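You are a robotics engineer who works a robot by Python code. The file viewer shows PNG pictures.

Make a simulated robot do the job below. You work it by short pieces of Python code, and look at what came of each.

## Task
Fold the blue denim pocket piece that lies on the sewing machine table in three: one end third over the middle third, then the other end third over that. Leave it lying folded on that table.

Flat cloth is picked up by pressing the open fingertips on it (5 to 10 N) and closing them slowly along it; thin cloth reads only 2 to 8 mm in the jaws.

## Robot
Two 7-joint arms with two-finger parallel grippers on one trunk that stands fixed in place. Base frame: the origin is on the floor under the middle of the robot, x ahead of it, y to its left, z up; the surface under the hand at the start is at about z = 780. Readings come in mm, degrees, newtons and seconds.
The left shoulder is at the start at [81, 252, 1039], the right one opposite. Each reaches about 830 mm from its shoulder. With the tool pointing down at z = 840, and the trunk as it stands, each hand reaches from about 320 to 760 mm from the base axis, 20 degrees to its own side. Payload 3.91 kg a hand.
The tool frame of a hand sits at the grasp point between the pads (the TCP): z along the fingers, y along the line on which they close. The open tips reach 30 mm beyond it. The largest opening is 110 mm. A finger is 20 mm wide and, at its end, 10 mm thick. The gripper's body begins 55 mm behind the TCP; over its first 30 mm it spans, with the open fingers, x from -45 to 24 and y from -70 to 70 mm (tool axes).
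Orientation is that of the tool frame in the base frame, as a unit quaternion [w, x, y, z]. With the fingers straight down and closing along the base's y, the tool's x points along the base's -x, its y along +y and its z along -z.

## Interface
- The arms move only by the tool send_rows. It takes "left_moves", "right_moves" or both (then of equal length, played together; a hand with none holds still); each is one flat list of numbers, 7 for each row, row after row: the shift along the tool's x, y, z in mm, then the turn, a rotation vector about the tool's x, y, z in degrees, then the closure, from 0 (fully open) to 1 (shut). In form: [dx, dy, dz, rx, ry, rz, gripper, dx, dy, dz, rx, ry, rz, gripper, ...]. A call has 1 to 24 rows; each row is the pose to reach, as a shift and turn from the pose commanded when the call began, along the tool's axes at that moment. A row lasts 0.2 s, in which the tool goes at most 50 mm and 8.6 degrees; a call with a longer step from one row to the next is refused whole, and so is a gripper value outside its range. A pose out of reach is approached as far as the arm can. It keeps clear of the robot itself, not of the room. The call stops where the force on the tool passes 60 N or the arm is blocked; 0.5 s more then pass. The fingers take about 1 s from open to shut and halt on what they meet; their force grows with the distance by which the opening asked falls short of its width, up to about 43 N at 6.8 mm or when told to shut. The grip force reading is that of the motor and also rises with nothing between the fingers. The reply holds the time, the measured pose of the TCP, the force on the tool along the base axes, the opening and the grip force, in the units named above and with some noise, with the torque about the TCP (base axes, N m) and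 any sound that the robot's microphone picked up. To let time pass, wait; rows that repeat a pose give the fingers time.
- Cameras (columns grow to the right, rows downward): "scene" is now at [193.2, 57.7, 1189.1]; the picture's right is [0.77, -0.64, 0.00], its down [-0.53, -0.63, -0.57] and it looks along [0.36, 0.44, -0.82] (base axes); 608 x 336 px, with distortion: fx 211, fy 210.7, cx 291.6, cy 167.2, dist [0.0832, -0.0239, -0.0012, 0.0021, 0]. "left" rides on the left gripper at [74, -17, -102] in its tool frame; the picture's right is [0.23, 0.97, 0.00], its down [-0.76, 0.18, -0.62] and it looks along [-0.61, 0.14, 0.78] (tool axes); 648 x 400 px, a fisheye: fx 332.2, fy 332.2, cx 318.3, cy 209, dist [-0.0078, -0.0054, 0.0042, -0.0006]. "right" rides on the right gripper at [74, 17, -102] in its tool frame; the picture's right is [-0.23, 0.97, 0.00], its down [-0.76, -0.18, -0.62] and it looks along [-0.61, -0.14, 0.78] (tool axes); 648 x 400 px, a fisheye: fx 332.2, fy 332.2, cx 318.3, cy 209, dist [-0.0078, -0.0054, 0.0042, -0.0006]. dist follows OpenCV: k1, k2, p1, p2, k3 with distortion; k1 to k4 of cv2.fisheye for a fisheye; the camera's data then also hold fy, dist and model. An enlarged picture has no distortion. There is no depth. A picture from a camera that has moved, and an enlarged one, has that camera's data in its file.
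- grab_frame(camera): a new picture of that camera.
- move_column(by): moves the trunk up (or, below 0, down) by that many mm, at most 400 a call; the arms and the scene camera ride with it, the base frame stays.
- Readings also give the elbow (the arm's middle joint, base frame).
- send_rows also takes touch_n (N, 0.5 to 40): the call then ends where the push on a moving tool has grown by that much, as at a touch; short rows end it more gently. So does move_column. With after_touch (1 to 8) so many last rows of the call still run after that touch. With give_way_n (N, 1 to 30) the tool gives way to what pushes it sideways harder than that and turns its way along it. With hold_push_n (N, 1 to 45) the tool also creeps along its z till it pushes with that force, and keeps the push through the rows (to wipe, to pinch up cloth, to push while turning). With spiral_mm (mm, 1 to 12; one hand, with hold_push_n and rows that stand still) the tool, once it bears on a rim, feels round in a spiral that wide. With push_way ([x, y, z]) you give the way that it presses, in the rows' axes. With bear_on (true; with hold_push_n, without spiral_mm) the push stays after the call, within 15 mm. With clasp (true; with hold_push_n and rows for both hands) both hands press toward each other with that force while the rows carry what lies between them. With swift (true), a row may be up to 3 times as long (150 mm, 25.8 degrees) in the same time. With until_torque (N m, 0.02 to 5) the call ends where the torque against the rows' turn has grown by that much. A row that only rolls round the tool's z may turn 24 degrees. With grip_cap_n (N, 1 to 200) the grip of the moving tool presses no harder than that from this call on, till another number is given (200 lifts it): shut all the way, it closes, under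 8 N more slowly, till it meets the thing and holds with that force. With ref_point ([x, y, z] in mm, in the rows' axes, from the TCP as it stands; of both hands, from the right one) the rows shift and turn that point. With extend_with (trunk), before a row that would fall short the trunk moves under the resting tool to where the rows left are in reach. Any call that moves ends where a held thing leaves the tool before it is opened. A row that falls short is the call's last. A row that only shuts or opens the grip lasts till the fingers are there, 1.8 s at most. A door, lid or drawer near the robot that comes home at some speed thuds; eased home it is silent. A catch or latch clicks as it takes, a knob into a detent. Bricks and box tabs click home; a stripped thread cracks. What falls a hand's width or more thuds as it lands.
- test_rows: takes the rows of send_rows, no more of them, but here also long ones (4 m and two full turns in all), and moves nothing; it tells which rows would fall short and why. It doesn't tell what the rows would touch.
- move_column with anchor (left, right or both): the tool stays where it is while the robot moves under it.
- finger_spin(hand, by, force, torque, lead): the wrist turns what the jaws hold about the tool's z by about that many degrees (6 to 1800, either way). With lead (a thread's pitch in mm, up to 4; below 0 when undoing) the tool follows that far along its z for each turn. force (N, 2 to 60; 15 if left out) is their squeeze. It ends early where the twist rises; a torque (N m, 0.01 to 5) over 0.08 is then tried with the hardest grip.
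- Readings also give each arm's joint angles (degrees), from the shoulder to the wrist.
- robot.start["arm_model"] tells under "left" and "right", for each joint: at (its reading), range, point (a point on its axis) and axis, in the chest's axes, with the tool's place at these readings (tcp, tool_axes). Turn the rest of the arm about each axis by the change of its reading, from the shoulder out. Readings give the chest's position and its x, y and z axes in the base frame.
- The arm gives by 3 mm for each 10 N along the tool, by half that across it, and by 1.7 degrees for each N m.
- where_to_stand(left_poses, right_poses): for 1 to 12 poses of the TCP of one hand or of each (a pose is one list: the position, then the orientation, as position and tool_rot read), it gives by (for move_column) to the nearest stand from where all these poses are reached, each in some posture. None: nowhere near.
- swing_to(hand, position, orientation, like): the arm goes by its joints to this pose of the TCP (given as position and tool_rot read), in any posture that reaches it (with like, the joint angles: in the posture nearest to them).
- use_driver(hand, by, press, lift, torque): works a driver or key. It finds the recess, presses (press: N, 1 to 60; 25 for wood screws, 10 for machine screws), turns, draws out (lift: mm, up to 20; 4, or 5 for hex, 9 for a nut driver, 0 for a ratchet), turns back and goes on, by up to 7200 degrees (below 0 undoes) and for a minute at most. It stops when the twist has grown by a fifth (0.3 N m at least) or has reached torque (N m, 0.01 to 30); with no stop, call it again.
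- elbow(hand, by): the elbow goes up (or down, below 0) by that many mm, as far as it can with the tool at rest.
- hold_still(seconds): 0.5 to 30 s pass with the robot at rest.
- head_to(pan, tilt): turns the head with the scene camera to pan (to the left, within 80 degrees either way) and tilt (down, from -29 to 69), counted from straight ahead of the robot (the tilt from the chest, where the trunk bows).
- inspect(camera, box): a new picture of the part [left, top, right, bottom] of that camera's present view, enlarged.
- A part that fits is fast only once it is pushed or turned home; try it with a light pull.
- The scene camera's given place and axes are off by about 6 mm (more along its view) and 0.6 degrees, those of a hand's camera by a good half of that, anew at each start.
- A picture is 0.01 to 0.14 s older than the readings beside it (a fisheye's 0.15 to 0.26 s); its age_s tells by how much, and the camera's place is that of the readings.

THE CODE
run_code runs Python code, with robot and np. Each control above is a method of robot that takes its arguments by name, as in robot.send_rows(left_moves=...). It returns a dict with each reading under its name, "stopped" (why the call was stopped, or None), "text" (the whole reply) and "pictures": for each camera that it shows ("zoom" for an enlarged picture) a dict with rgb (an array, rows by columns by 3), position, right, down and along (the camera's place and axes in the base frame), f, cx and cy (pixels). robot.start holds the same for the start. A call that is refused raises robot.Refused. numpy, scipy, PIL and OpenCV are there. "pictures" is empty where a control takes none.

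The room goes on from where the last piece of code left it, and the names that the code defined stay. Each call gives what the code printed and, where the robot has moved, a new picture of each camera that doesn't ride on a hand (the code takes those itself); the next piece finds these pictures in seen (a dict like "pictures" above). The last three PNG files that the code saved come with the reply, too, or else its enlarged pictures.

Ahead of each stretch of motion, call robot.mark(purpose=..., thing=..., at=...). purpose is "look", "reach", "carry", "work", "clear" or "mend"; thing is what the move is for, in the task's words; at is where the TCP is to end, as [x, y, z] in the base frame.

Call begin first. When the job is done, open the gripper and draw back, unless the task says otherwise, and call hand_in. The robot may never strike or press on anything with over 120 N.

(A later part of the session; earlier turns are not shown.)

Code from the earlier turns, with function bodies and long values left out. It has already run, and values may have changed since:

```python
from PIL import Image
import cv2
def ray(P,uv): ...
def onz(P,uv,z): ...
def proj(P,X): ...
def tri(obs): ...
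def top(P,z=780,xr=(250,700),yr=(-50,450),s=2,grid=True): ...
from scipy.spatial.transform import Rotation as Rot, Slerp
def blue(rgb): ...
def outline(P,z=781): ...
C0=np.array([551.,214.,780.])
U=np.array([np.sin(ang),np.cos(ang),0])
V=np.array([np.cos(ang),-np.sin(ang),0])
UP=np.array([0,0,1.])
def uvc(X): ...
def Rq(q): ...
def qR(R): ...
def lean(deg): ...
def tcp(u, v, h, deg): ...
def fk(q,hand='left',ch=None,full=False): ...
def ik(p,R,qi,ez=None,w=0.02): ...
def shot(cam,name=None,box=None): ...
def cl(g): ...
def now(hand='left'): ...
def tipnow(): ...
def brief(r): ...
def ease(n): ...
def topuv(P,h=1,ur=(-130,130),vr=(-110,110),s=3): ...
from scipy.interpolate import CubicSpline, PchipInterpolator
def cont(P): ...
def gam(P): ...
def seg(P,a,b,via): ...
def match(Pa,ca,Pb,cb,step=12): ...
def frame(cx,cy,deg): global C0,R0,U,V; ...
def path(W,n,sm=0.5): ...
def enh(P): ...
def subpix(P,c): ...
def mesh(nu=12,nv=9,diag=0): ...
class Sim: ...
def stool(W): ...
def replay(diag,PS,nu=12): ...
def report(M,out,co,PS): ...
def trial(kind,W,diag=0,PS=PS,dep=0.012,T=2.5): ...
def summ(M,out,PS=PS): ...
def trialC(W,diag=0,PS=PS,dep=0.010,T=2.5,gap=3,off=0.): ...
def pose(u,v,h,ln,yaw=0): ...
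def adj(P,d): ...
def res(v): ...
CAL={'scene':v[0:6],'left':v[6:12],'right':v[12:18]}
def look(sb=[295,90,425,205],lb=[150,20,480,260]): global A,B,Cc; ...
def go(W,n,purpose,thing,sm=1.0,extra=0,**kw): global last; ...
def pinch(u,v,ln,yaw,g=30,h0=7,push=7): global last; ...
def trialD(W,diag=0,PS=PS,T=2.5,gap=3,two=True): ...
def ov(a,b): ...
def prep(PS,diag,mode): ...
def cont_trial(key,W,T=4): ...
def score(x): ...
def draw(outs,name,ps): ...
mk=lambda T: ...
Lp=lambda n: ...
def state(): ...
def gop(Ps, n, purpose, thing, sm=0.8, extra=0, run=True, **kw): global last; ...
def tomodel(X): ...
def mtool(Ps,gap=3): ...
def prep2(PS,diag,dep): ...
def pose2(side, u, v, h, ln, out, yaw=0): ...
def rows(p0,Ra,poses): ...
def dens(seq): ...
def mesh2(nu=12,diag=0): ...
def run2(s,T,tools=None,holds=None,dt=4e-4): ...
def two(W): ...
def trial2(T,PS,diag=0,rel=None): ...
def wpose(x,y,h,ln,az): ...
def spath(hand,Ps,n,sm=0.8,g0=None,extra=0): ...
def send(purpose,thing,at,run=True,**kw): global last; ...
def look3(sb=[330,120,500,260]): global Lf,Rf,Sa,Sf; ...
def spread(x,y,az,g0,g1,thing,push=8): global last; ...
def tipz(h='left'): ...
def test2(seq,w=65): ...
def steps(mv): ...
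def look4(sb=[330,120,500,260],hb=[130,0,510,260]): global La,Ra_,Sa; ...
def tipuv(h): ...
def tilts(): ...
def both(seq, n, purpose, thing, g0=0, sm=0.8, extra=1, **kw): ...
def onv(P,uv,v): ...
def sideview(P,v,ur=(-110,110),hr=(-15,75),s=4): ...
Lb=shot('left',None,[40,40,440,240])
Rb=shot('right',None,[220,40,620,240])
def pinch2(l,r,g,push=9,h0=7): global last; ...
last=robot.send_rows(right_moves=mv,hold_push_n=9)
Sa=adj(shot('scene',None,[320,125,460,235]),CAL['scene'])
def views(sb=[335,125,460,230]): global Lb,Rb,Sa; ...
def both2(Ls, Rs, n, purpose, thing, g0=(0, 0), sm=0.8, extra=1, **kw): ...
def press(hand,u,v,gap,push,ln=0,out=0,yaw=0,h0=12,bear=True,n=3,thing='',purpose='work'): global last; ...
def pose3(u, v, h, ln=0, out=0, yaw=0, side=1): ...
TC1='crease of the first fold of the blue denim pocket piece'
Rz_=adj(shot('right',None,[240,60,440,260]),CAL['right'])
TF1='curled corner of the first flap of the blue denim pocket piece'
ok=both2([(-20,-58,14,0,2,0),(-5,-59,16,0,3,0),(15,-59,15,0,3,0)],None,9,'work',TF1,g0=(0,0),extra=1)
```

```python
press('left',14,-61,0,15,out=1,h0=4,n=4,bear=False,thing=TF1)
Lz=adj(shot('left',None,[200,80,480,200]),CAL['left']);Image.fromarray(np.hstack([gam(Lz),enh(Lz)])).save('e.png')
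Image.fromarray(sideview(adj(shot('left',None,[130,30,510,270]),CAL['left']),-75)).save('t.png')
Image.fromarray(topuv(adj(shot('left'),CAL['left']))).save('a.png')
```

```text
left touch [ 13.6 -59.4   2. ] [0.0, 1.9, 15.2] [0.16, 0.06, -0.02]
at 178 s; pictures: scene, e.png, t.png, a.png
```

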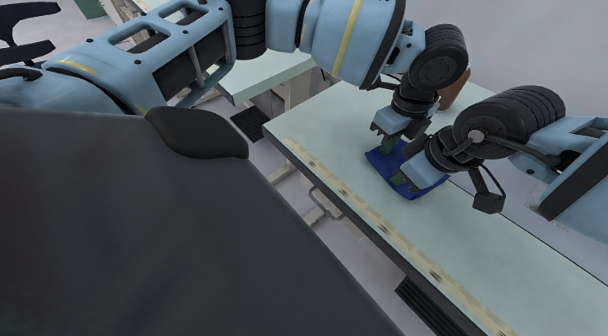

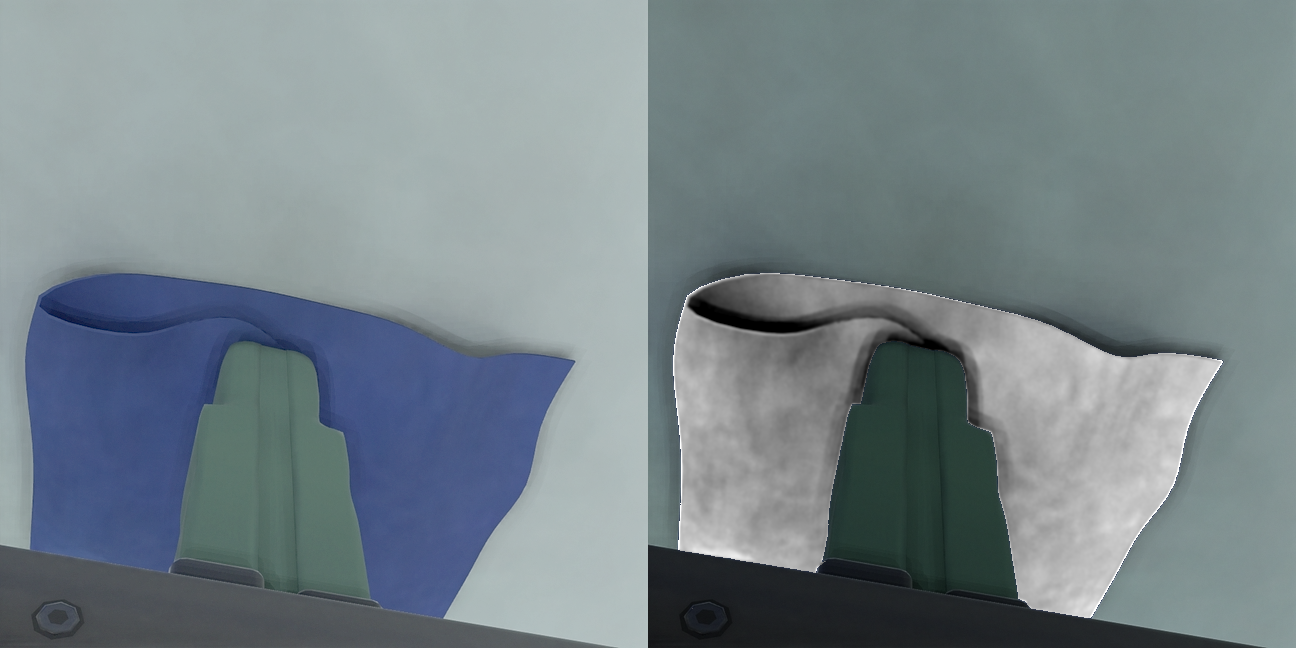

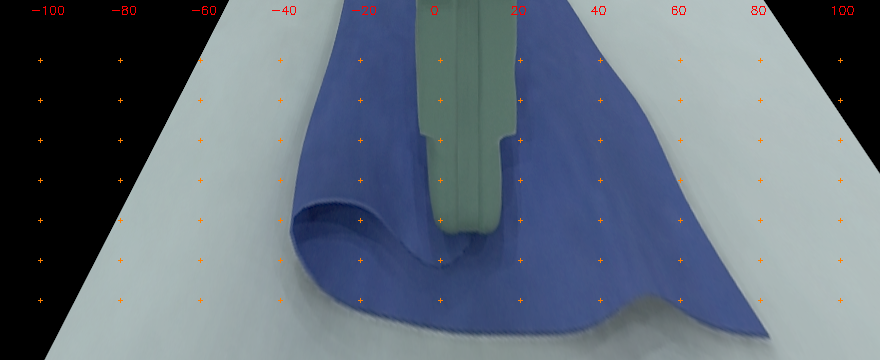

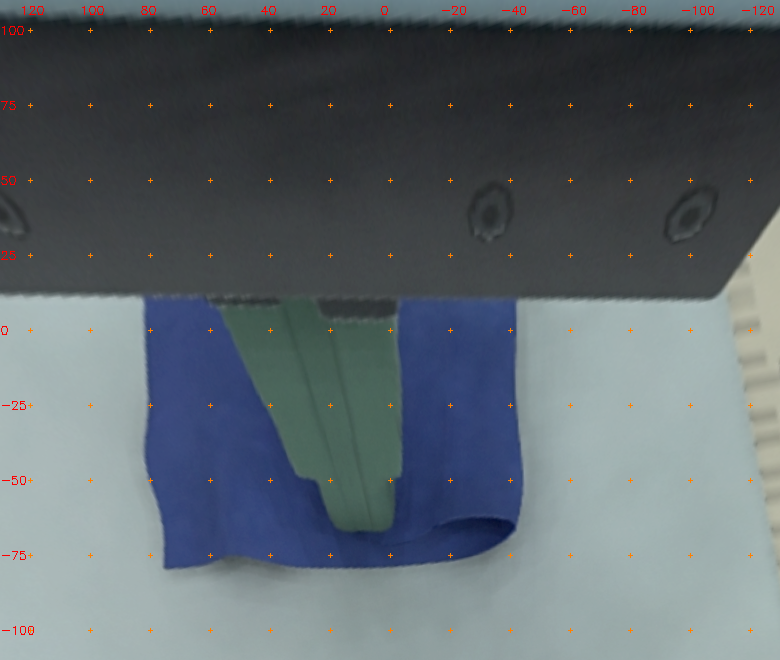

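```python
ok=both2([(14,-60,18,0,1,0),(6,-62,38,0,1,0),(-14,-64,44,0,1,0)],None,7,'work',TC1,g0=(0,0),extra=2)
tilts()
def lookL(v=-76):
    global Lb,Sa
    Lb=adj(shot('left',None,[130,30,510,270]),CAL['left']);Lz=adj(shot('left',None,[220,70,480,200]),CAL['left']);Image.fromarray(np.hstack([gam(Lz),enh(Lz)])).save('e.png')
    Image.fromarray(np.vstack([sideview(Lb,v)[:,:780],topuv(Lb)[300:]])).save('t.png')
    Sa=adj(shot('scene',None,[345,125,450,215]),CAL['scene']);Image.fromarray(np.vstack([cv2.resize(gam(Sa),(780,427)),topuv(Sa)])).save('a.png')
lookL()
```

```text
None 179.8
left tip [541.1 175.2 815.6] F [0.8, 0.0, 0.1] gap 0.2 33.4 [127.4, 37.4, -95.5, 97.6, 93.4, -85.4, -41.0]
right tip [517.9 101.  784.7] F [0.0, -1.2, 15.5] gap 0.0 33.4 [129.6, 2.8, -104.8, 81.9, -81.6, 62.2, 170.4]
[-14.1 -65.6  35.6] [-22.7  11.6   4.7]
left [-14.1 -65.6  35.6] y tilt 0.03 x tilt -1.22 F [0.8, 0.0, 0.1] M [0.01, 0.02, -0.01] 0.2
right [-22.7  11.6   4.7] y tilt -2.11 x tilt -14.13 F [0.0, -1.2, 15.5] M [-0.07, 0.03, -0.02] 0.0
at 180 s; pictures: scene, e.png, t.png, a.png
```

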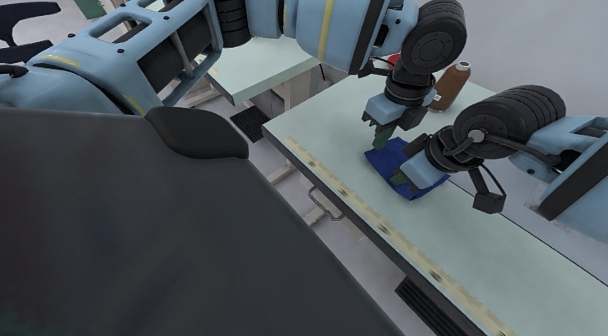

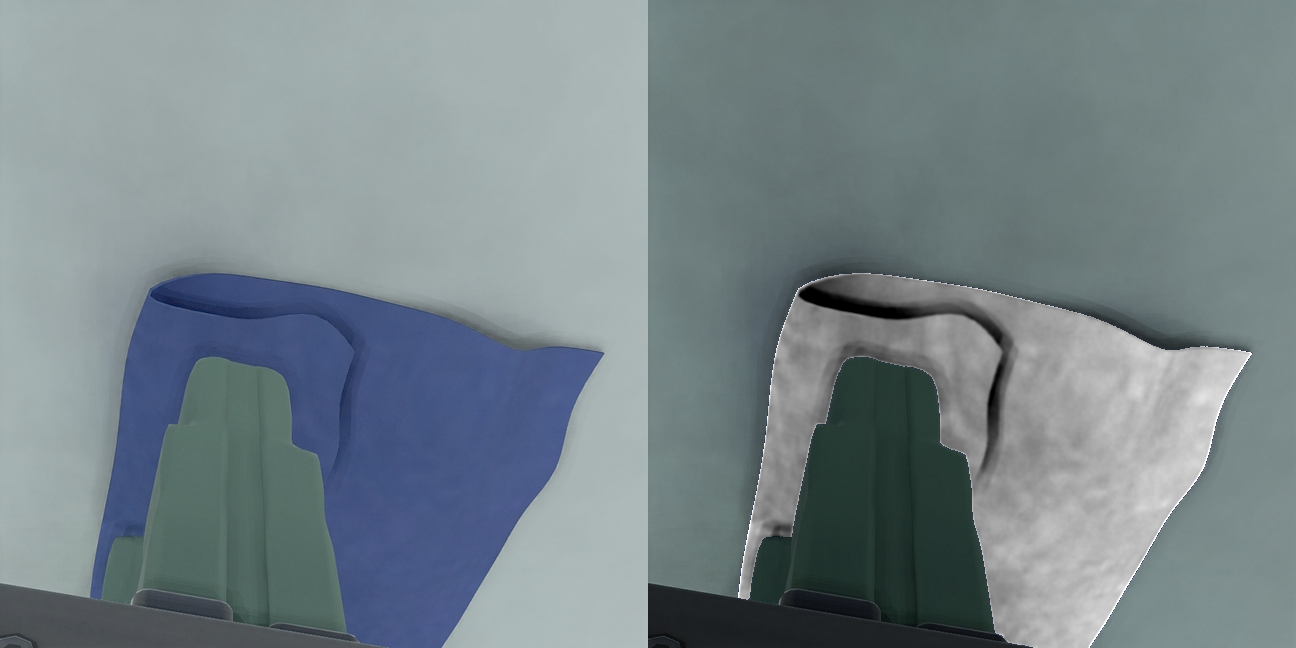

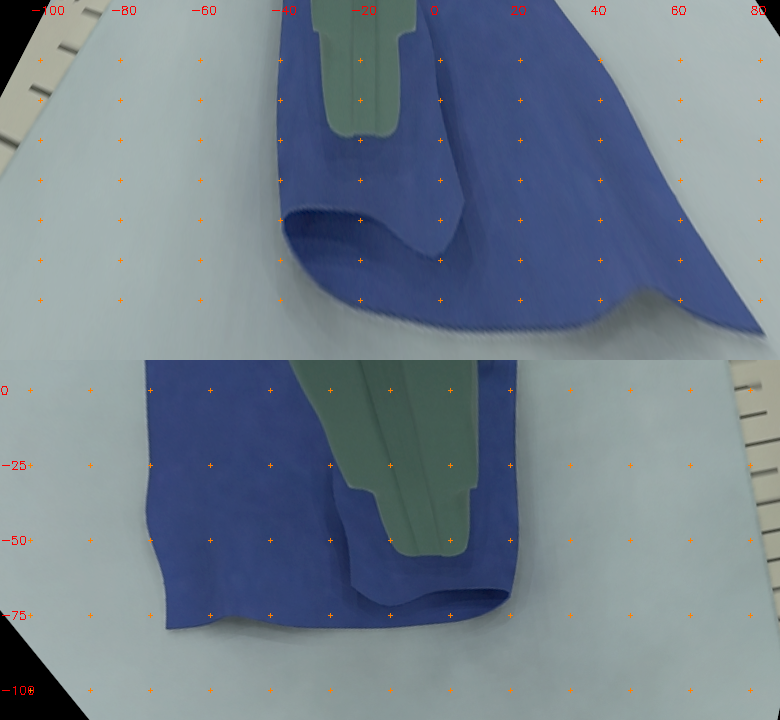

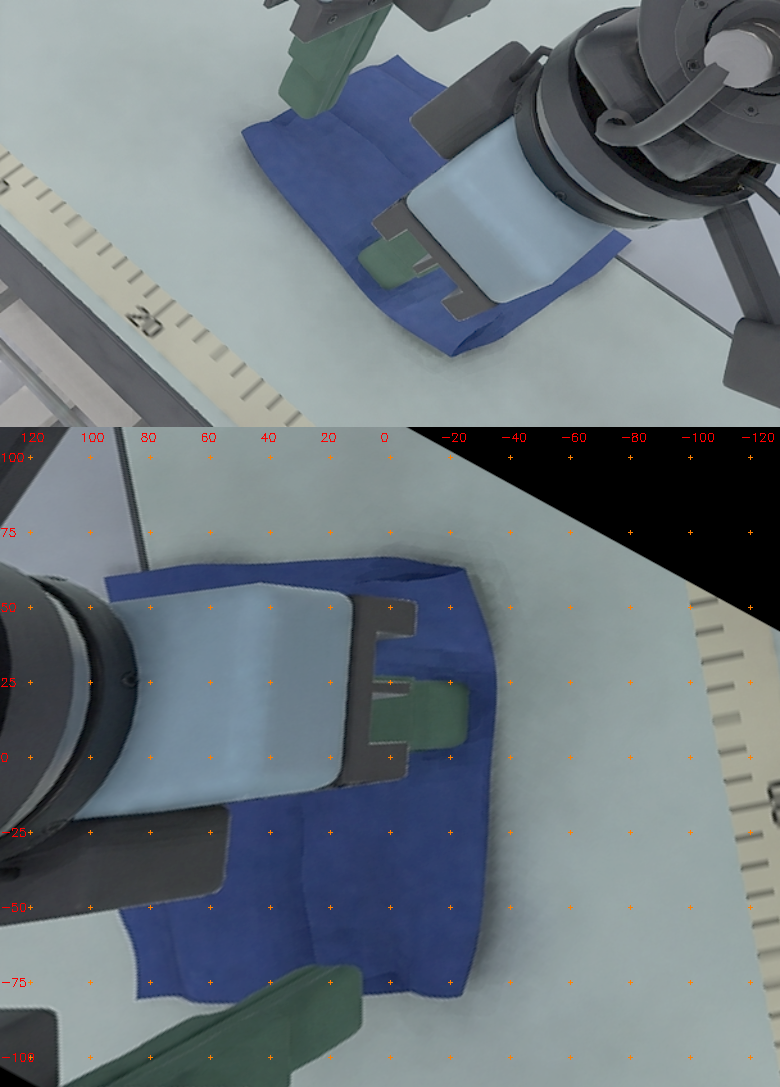

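```python
ok=both2([(-19,-67,25,0,0,0),(-25,-68,9,0,0,0)],None,5,'work',TC1,g0=(0,0),extra=0)
press('left',-26,-68,0,25,h0=6,n=8,bear=False,thing=TC1)
Lz=adj(shot('left',None,[220,70,480,200]),CAL['left']);Image.fromarray(np.hstack([gam(Lz),enh(Lz)])).save('l.png')
print(last['time_s'])
ok=both2([(-26,-68,24,0,2,0),(-26,-60,40,0,8,0),(-26,-48,42,0,13,0)],None,7,'work',TC1,g0=(0,0),extra=2)
tilts();lookL()
```

```text
None 181.1
left tip [530.3 180.3 788.2] F [0.1, 0.2, 0.8] gap 0.2 33.6 [126.2, 38.0, -98.3, 99.8, 91.2, -83.2, -39.9]
right tip [518.  101.  784.7] F [-1.0, -2.2, 14.4] gap 0.0 32.9 [129.7, 2.8, -104.7, 82.0, -81.5, 62.2, 170.4]
[-25.7 -68.5   8.2] [-22.6  11.6   4.7]
left touch [-24.9 -67.3   1.7] [-4.0, 2.2, 25.8] [0.02, 0.1, -0.02]
184.3
None 186.2
left tip [525.1 160.7 809.6] F [1.0, -0.1, -0.5] gap 0.2 33.0 [123.2, 42.1, -91.5, 100.1, 98.3, -79.0, -44.0]
right tip [517.9 100.1 785. ] F [-0.3, -1.5, 14.1] gap 0.0 33.3 [129.7, 2.8, -104.7, 82.0, -81.6, 62.3, 170.4]
[-27.  -48.4  29.6] [-22.5  12.5   5. ]
left [-27.  -48.4  29.6] y tilt -0.22 x tilt -12.8 F [1.0, -0.1, -0.5] M [0.0, 0.0, -0.01] 0.2
right [-22.5  12.5   5. ] y tilt -2.11 x tilt -14.13 F [-0.3, -1.5, 14.1] M [-0.08, 0.04, 0.03] 0.0
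at 186 s; pictures: scene, e.png, t.png, a.png
```

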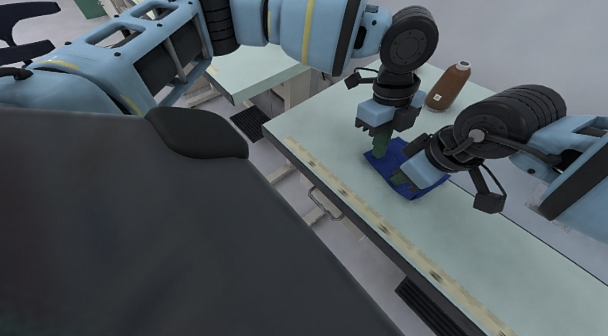

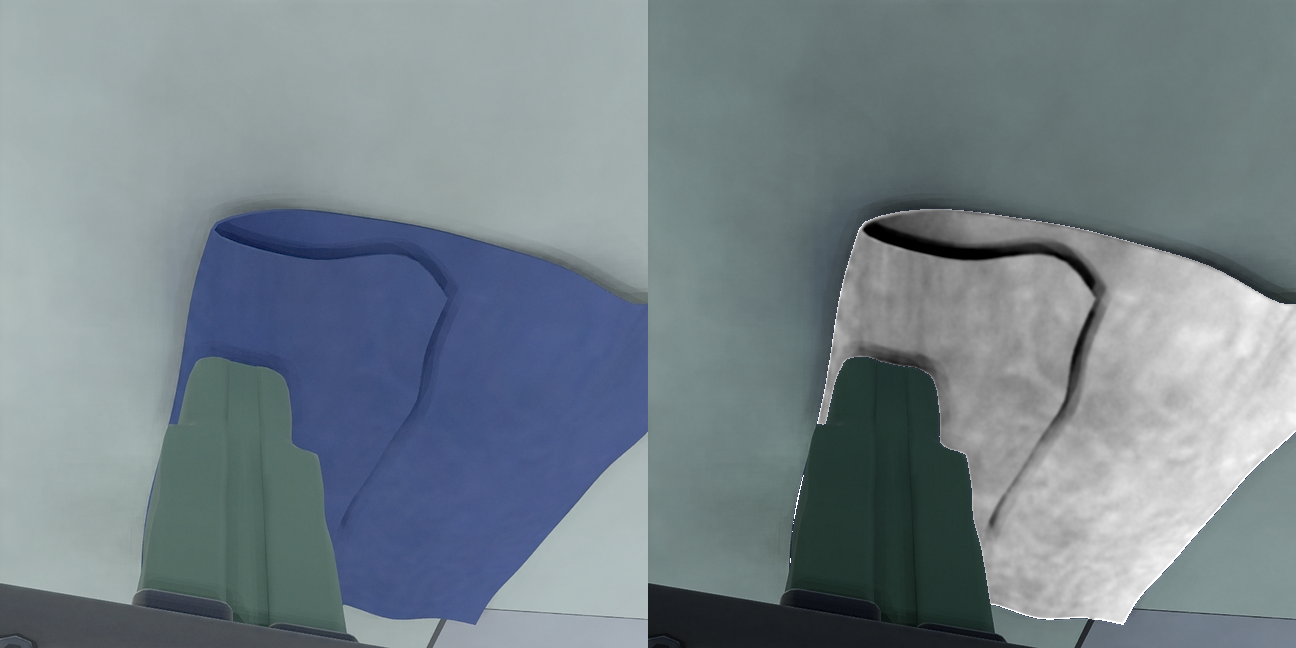

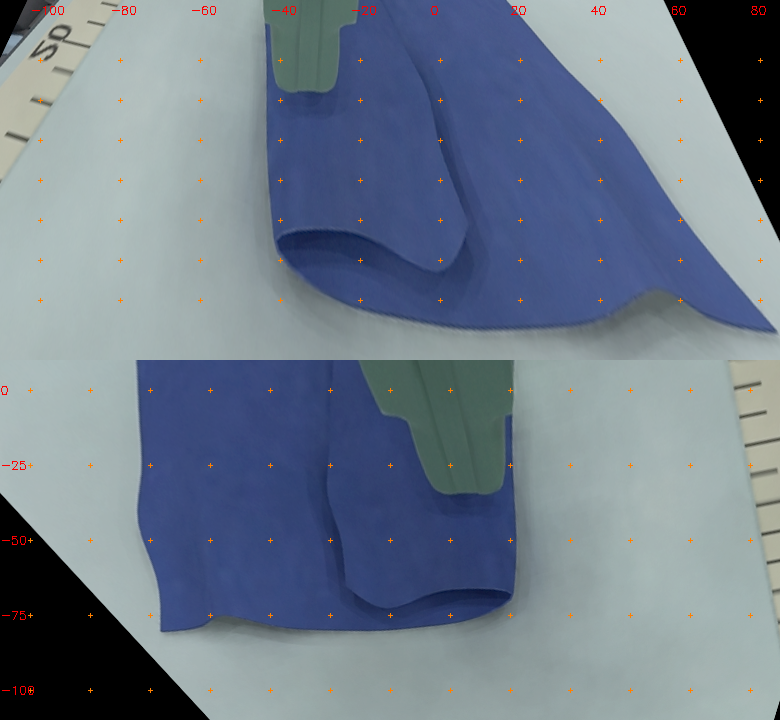

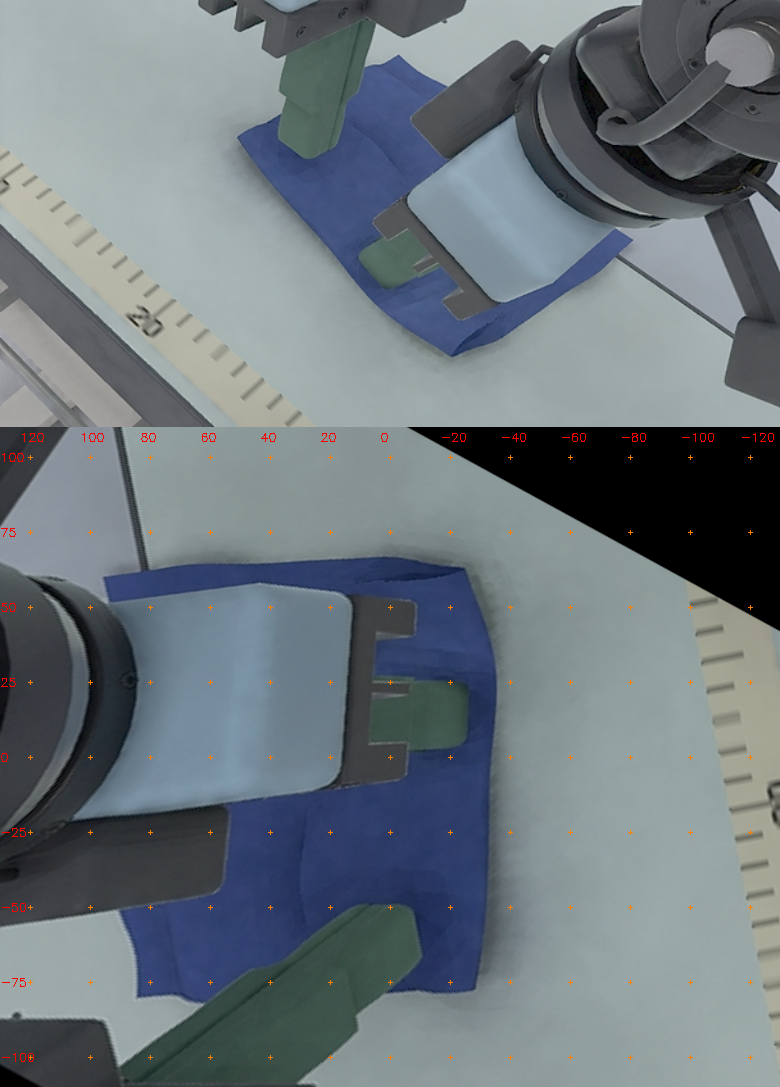

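```python
from scipy.interpolate import CubicHermiteSpline
def tpath(hand,W,g0,extra=0,dh=0):
    # W: (row,u,v,h,lean,out,gap,yaw); smooth in time, at rest at both ends; dh = how far the aim lies under the measured pose
    side=-1 if hand=='left' else 1
    p0,Ra=now(hand);Ps=[(p0-dh*UP,Ra,g0)]+[(*pose2(side,w[1],w[2],w[3],w[4],w[5],w[7]),w[6]) for w in W]
    ts=np.array([0]+[w[0] for w in W],float)
    tips=np.array([p+30*R.as_matrix()[:,2] for p,R,g in Ps]);gs=np.array([g for p,R,g in Ps],float)
    rv=np.radians(np.array(rows(p0,Ra,Ps)).reshape(-1,7)[:,3:6]);Y=np.c_[tips,rv,gs]
    d=PchipInterpolator(ts,Y).derivative()(ts);d[0]=0;d[-1]=0;f=CubicHermiteSpline(ts,Y,d);ps=[]
    for w in f(np.arange(1,ts[-1]+1)):
        R=Ra*Rot.from_rotvec(w[3:6]);ps.append((w[:3]-30*R.as_matrix()[:,2],R,cl(w[6])))
    return rows(p0-dh*UP,Ra,ps+[ps[-1]]*extra)
def tst(L,Rr):
    a={}
    if L:a['left_moves']=rows(*now('left'),[(*pose2(-1,*w),.7) for w in L])
    if Rr:a['right_moves']=rows(*now('right'),[(*pose2(1,*w),.9) for w in Rr])
    return robot.test_rows(**a)['text']
print(C0,U)
keep=(C0.copy(),101)
l0=(-27,-48.4,29.6,0,13,0)
for vl in(-30,-42):
    print(vl,tst([l0,(-15,vl,32,0,0,90),(-38,vl,2,0,0,90)],[(8,52,32,0,15,8),(8,52,32,0,15,8),(8,52,3,0,15,8)]))
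# after turning the piece by 11 degrees about the pin
for vl in (-30,-42):
  for ln,out in((-35,10),(-35,18),(-25,18)):
    pin=C0-38*U+vl*V;frame(0,0,90);frame(*(pin+38*U-vl*V)[:2],90)
    L=[(-27,-55,30,0,13,-11)]+[(-38,vl,2,0,0,90)]*5
    print(vl,ln,out,tst(L,[(60,54,40,0,5,0),(70,54,2,0,0,0),(55,54,40,-12,out/2,0),(20,54,45,ln,out,0),(-12,54,25,ln,out,0),(-8,54,8,ln,out,0)]))
    frame(542.4,108.1,101)
```

```text
[542.4 108.1 780. ] [ 0.98162718 -0.190809    0.        ]
-30 every row is in reach
-42 every row is in reach
-30 -35 10 every row is in reach
-30 -35 18 every row is in reach
-30 -25 18 every row is in reach
-42 -35 10 every row is in reach
-42 -35 18 every row is in reach
-42 -25 18 every row is in reach
at 186 s; pictures: scene
```

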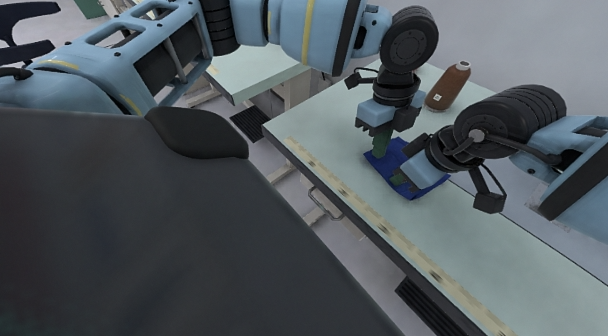

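```python
for vl in(-20,-10,0,20,40):
    print(vl,tst([l0,(-15,vl,32,0,0,90),(-38,vl,2,0,0,90)],[(8,52,32,0,15,8),(8,52,32,0,15,8),(8,52,3,0,15,8)]))
P=shot('scene',None,[335,60,470,215]);Image.fromarray(cv2.resize(gam(P),None,fx=2,fy=2)).save('s.png')
```

```text
-20 every row is in reach
-10 every row is in reach
0 every row is in reach
20 every row is in reach
40 left hand would fall short: row 2, 3 (row 2: the arm would meet the other arm; short by 11.0 mm and 11.0 degrees; the last pose is in reach with the trunk moved by -200.0 mm; with extend_with the robot looks for a place from which the rows are in reach)
right hand would fall short: row 3 (row 3: the arm would meet the other arm; short by 20.0 mm and 0.0 degrees; another posture of the arm reaches the last pose; with extend_with the robot looks for a place from which the rows are in reach)
at 186 s; pictures: scene, s.png
```

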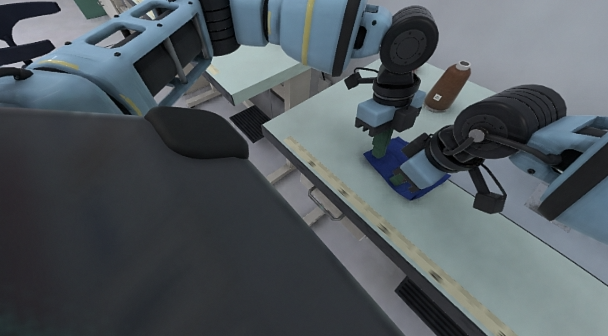

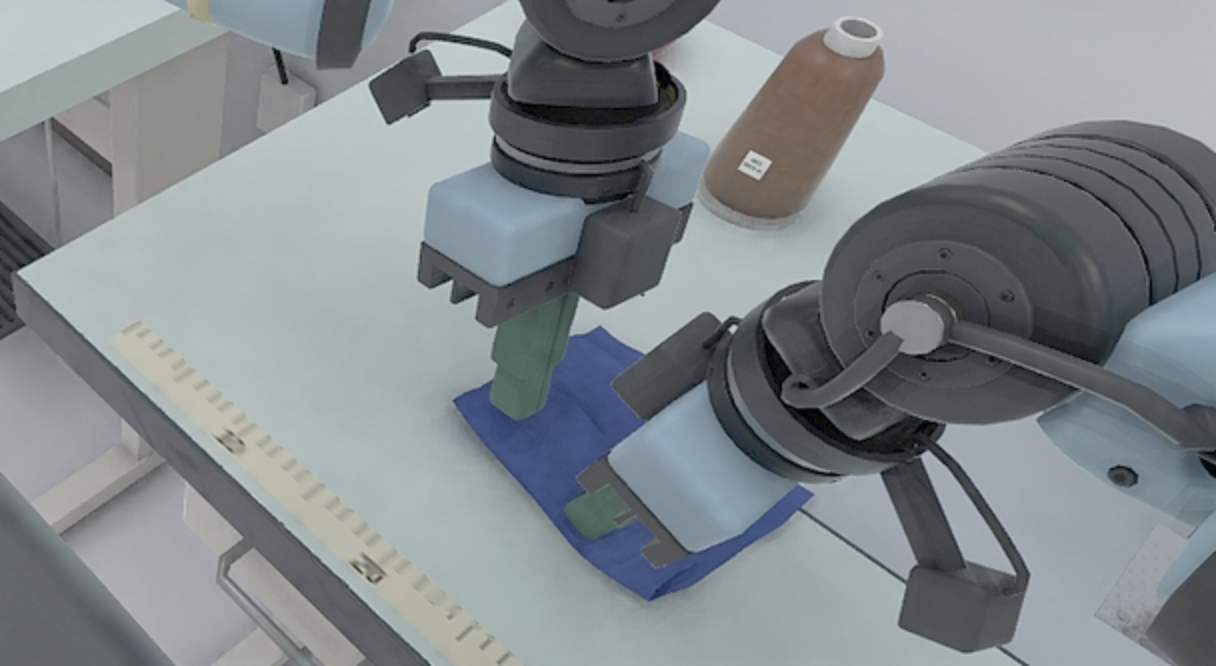

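```python
from scipy.spatial import cKDTree
def _box(lo,hi,s=5):
    g=[np.linspace(a,b,max(2,int((b-a)/s)+1)) for a,b in zip(lo,hi)];return np.stack(np.meshgrid(*g),-1).reshape(-1,3)
def body(hand,gap):
    cy=-17 if hand=='left' else 17
    P=[_box((-24,-70,-92),(24,70,-55)),_box((-46,-21,-98),(-24,21,-55)),_box((58,cy-18,-132),(98,cy+18,-95))]
    c=_box((-40,-40,-150),(40,40,-92));P.append(c[np.hypot(c[:,0],c[:,1])<=40])
    c=_box((-56,-56,-230),(56,56,-120),7);P.append(c[np.linalg.norm(c-[0,0,-178],axis=1)<=56])
    for s in(-1,1):
        P.append(_box((-11,gap/2,-55),(11,gap/2+15,0),4)*[1,s,1]);P.append(_box((-10,gap/2,0),(10,gap/2+10,30),4)*[1,s,1])
    return np.vstack(P)
def clear(pl,Rl,gl,pr,Rr,gr):
    return round(float(cKDTree(Rl.apply(body('left',gl))+pl).query(Rr.apply(body('right',gr))+pr)[0].min()),1)
def pclear(lm,rm):
    out=[];n=len(lm or rm)//7
    for i in range(n):
        a=[]
        for h,m in(('left',lm),('right',rm)):
            p,R=now(h);g=last[h+'_finger_gap']
            if m: w=np.array(m[7*i:7*i+7]);p=p+R.apply(w[:3]);R=R*Rot.from_rotvec(np.radians(w[3:6]));g=110*(1-w[6])
            a+=[p,R,g]
        out.append(clear(*a))
    return out
print('now',clear(*now('left'),0,*now('right'),0))
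for vl in(-30,-36,-42):
    L=pose2(-1,-38,vl,2,0,0,90)
    print(vl,[clear(*L,40,*pose2(1,*w),0) for w in[(8,52,3,0,15,8),(8,52,3,0,8,8),(20,54,45,-35,10,0),(-12,54,25,-35,10,0),(-8,54,8,-35,10,0),(-12,54,25,-35,16,0),(-8,54,8,-35,16,0)]])
```

```text
now 15.1
-30 [1.4, 0.8, 0.5, 1.0, 0.8, 0.7, 0.2]
-36 [1.4, 0.9, 0.2, 0.3, 0.7, 0.9, 1.3]
-42 [4.3, 0.8, 0.9, 0.9, 1.0, 5.3, 5.3]
at 186 s; pictures: none, as the robot has not moved
```

```python
TH2='far end third of the blue denim pocket piece'
rm=tpath('right',[(3,-22,14,17,0,14,0,8),(7,-10,40,35,0,14,0,8),(12,8,53,34,0,14,0,8),(18,8,53,33,0,14,0,8)],0,extra=1,dh=8)
lm=tpath('left',[(3,-25,-52,33,0,12,0,2),(7,-21,-56,35,0,8,6,22),(12,-18,-55,34,0,3,18,59),(18,-18,-53,32,0,0,26,90)],0,extra=1)
print(steps(lm),steps(rm),pclear(lm,rm))
if max(steps(lm)[1],steps(rm)[1])<=8.5 and min(pclear(lm,rm))>8:
    send('reach',TC1,pose2(-1,-18,-53,32,0,0,90)[0],left_moves=lm,right_moves=rm);tilts()
    def look3(sb=[345,125,450,215]):
        global Lb,Rb,Sa
        Lb=adj(shot('left',None,[130,30,510,270]),CAL['left']);Rb=adj(shot('right',None,[130,30,510,270]),CAL['right'])
        Image.fromarray(np.hstack([gam(Lb),gam(Rb)])).save('l.png')
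        Image.fromarray(np.vstack([sideview(Rb,64)[:,:880],np.pad(topuv(Rb)[:400],((0,0),(0,100),(0,0)))])).save('t.png')
        Sa=adj(shot('scene',None,sb),CAL['scene']);Image.fromarray(np.vstack([cv2.resize(gam(Sa),(780,427)),topuv(Sa)])).save('a.png')
    look3()
```

```text
(np.float64(2.2), np.float64(8.1)) (np.float64(10.3), np.float64(0.2)) [14.7, 14.1, 14.1, 17.5, 25.0, 31.8, 35.9, 37.9, 40.1, 38.9, 31.7, 24.6, 18.4, 15.1, 13.2, 12.0, 11.8, 11.8, 11.8]
None 190.8
left tip [535.1 162.9 812.3] F [0.1, -0.3, 0.0] gap 24.9 0.1 [130.1, 35.4, -99.0, 98.9, 94.2, -84.0, 51.8]
right tip [539.4  54.8 813.4] F [0.7, 0.3, 0.6] gap 0.0 33.4 [131.9, 9.4, -102.7, 83.7, -78.8, 65.8, 165.1]
left [-17.6 -52.3  32.3] y tilt 0.13 x tilt -0.1 F [0.1, -0.3, 0.0] M [0.03, 0.01, 0.01] 24.9
right [ 7.3 52.9 33.4] y tilt -1.8 x tilt -13.64 F [0.7, 0.3, 0.6] M [0.03, -0.01, -0.04] 0.0
at 191 s; pictures: scene, l.png, t.png, a.png
```

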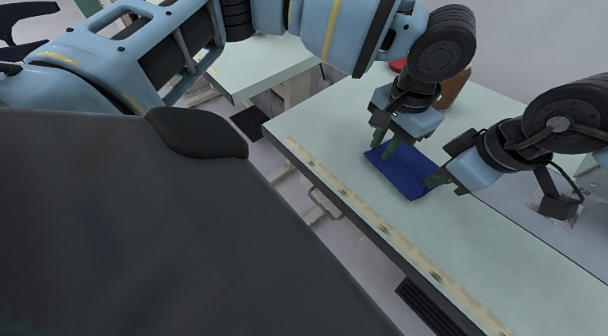

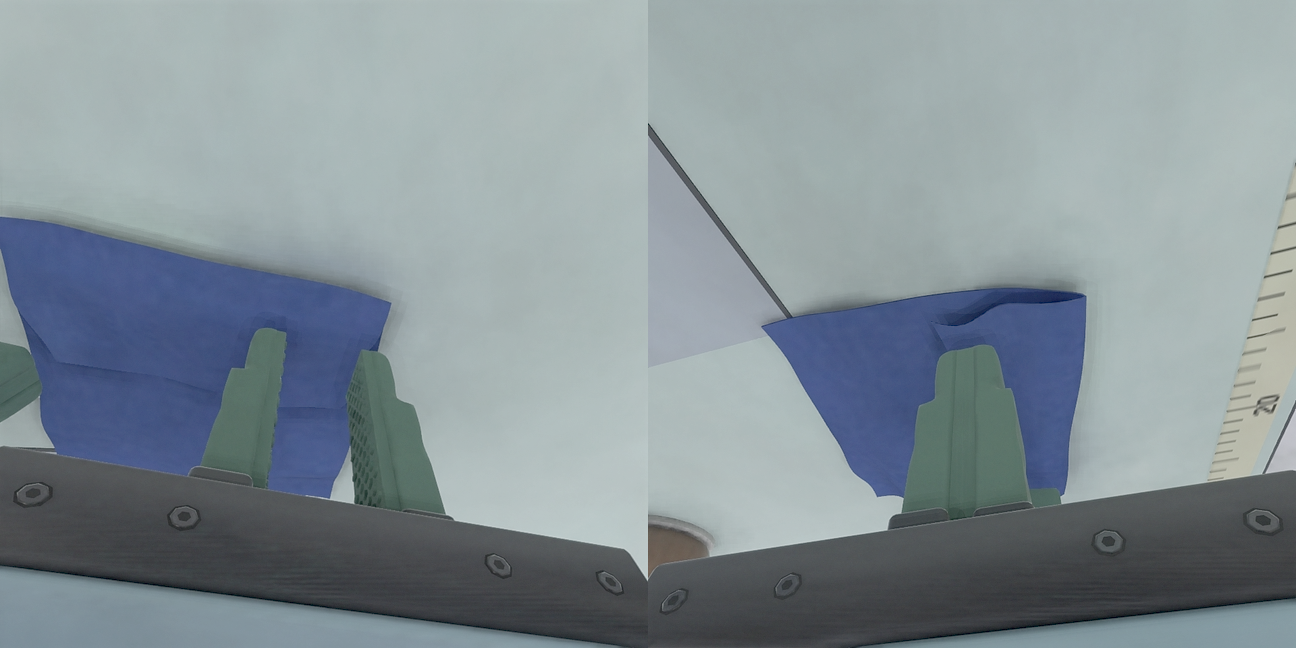

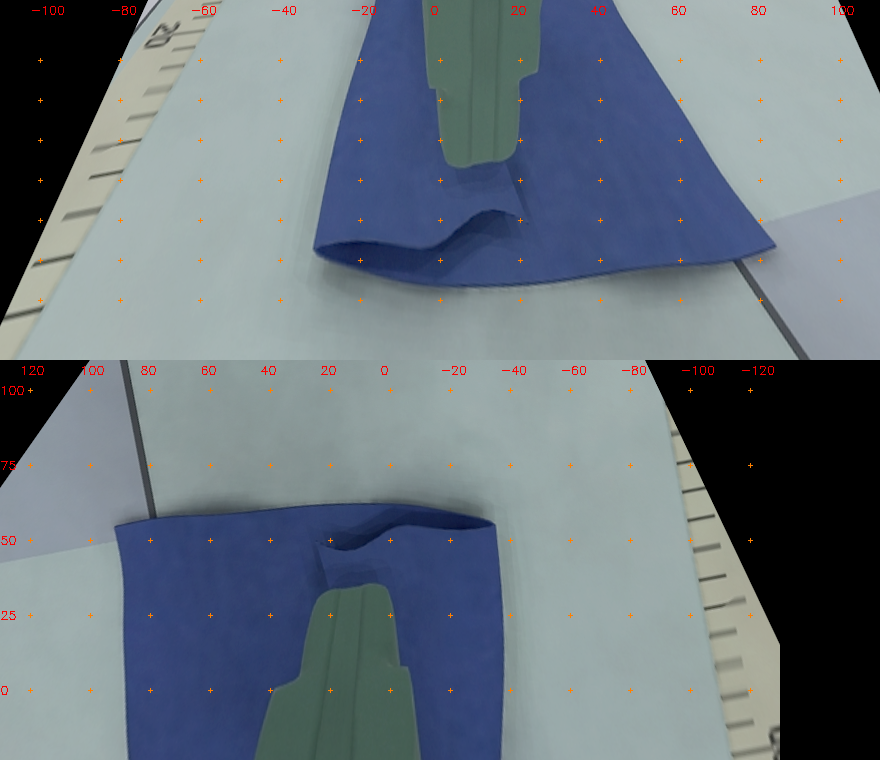

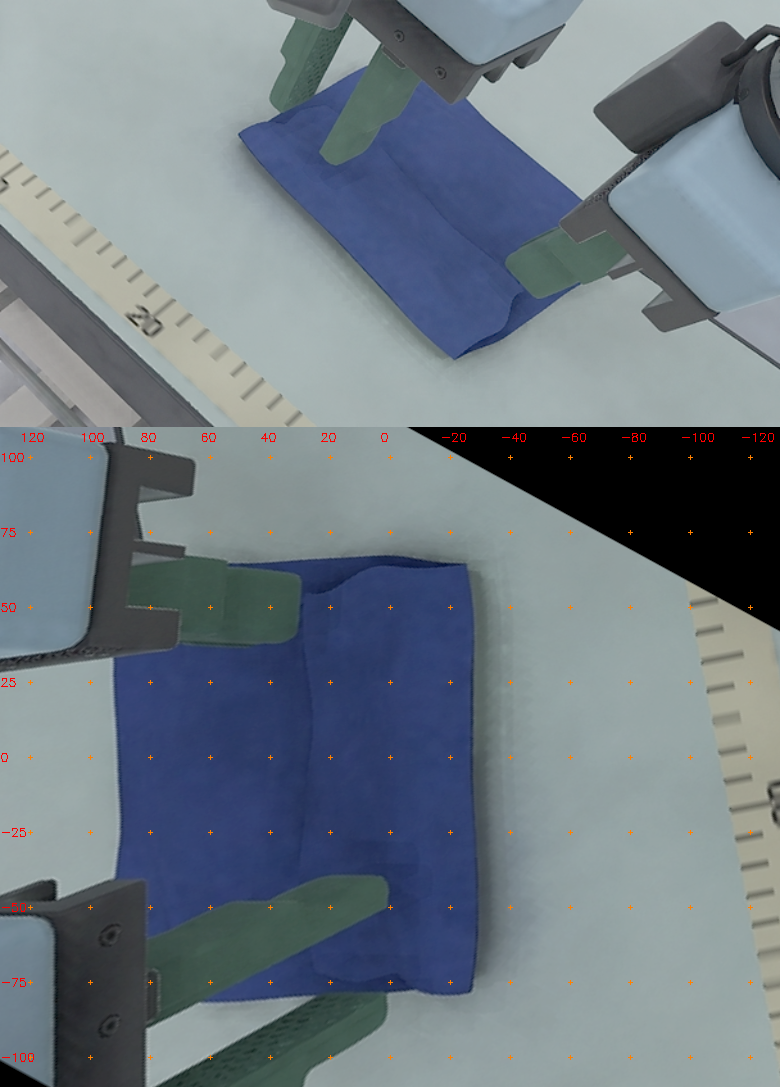

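```python
k=np.array([Sa['rgb'].shape[1]/780,Sa['rgb'].shape[0]/427])
for nm,o in dict(apexR=[(Sa,k*[457,358]),(Rb,[1086-648,295])],apexL=[(Sa,k*[238,134]),(Lb,[391,302])]).items():
    X,e=tri(o);print(nm,uvc(X).round(1),e)
Lf=adj(shot('left'),CAL['left']);Rf=adj(shot('right'),CAL['right'])
Image.fromarray(np.hstack([topuv(Lf,h=8),topuv(Rf,h=2)])).save('t.png')
Image.fromarray(np.hstack([gam(Lf),gam(Rf)])).save('l.png')
```

```text
apexR [-32.1  65.5  13.2] [0.9, 0.9]
apexL [-39.7 -68.3  18.7] [1.0, 1.0]
at 191 s; pictures: t.png, l.png
```

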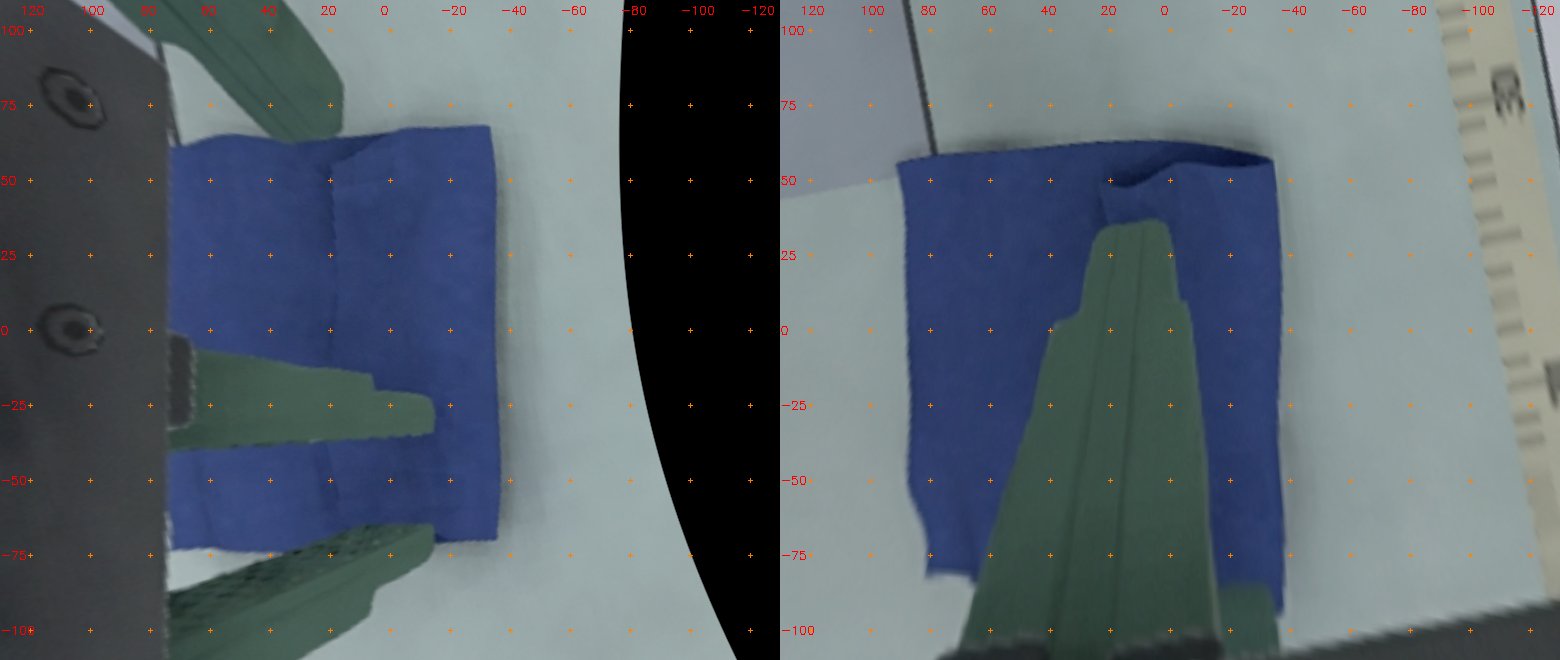

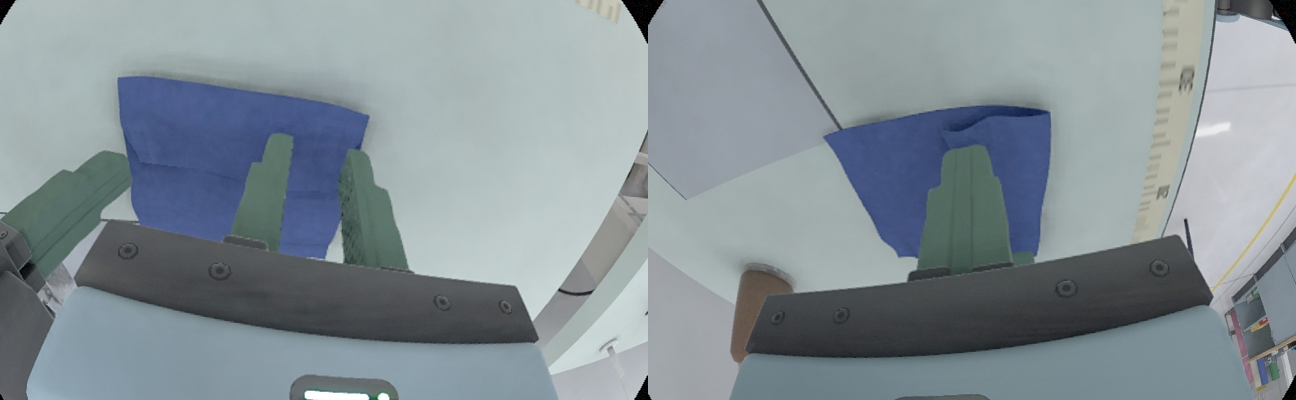

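```python
pin=C0-46*U-50*V
Cn=pin+36*np.array([1,0,0.])-50*np.array([0,1.,0]);print(Cn)
tgt=uvc(Cn+66*np.array([1,0,0.])-54*np.array([0,1.,0]));print(tgt)
lm=tpath('left',[(5,-33,-50.5,26,0,0,24,90),(11,-36,-50,9,0,0,24,90)],25)
rm=tpath('right',[(5,42,44,38,0,8,16,9),(11,tgt[0],tgt[1],28,0,0,35,11)],0)
print(steps(lm),steps(rm),pclear(lm,rm))
if min(pclear(lm,rm))>8 and send('reach',TH2,pose2(1,tgt[0],tgt[1],28,0,0,11)[0],left_moves=lm,right_moves=rm):
    press('left',-36,-50,24,10,yaw=90,h0=6,n=2,bear=False,thing=TC1)
    tilts()
    look3()
```

```text
[542.78559933 115.95857296 780.        ]
[73.97010823 32.62670955  0.        ]
(np.float64(4.6), np.float64(0.0)) (np.float64(9.7), np.float64(1.8)) [9.8, 7.7, 4.8, 13.7, 20.2, 17.3, 13.8, 10.6, 9.6, 11.9, 13.1]
at 191 s; pictures: none, as the robot has not moved
```

```python
pin=C0-46*U-52*V
Cn=pin+36*np.array([1,0,0.])-52*np.array([0,1.,0])
tgt=uvc(Cn+68*np.array([1,0,0.])-56*np.array([0,1.,0]));print(Cn,tgt)
lm=tpath('left',[(6,-33,-53,26,0,0,22,90),(12,-36,-52,9,0,0,22,90)],25)
rm=tpath('right',[(4,34,53,36,0,14,10,8),(8,66,46,36,0,8,26,10),(12,tgt[0],tgt[1],28,0,2,35,11)],0)
print(steps(lm),steps(rm),pclear(lm,rm))
if min(pclear(lm,rm))>9 and send('reach',TH2,pose2(1,tgt[0],tgt[1],28,0,0,11)[0],left_moves=lm,right_moves=rm):
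    press('left',-36,-52,22,10,yaw=90,h0=6,n=2,bear=False,thing=TC1)
    tilts()
    look3()
```

```text
[543.16721732 115.92182733 780.        ] [76.69659858 34.17160029  0.        ]
(np.float64(3.9), np.float64(0.0)) (np.float64(9.6), np.float64(2.1)) [11.6, 13.4, 15.8, 18.8, 25.5, 33.6, 32.0, 29.3, 25.5, 21.1, 18.5, 17.9]
None 194.1
left tip [517.4 165.7 789.6] F [-0.2, 0.0, 0.2] gap 22.3 0.2 [127.9, 37.3, -99.9, 103.1, 91.5, -82.2, 54.5]
right tip [610.9  61.4 808. ] F [-0.2, -0.9, 1.0] gap 35.0 0.1 [129.2, -7.9, -103.9, 47.6, -75.2, 81.0, 143.6]
left touch [-36.3 -51.6   3. ] [0.3, 0.3, 9.9] [-0.12, -0.08, 0.0]
left [-36.3 -51.6   3. ] y tilt 0.24 x tilt -0.09 F [0.3, 0.3, 9.9] M [-0.12, -0.08, 0.0] 21.8
right [75.8 33.  28.3] y tilt -0.41 x tilt -2.19 F [0.2, 0.1, -0.3] M [-0.01, 0.03, 0.02] 35.0
at 196 s; pictures: scene, l.png, t.png, a.png
```

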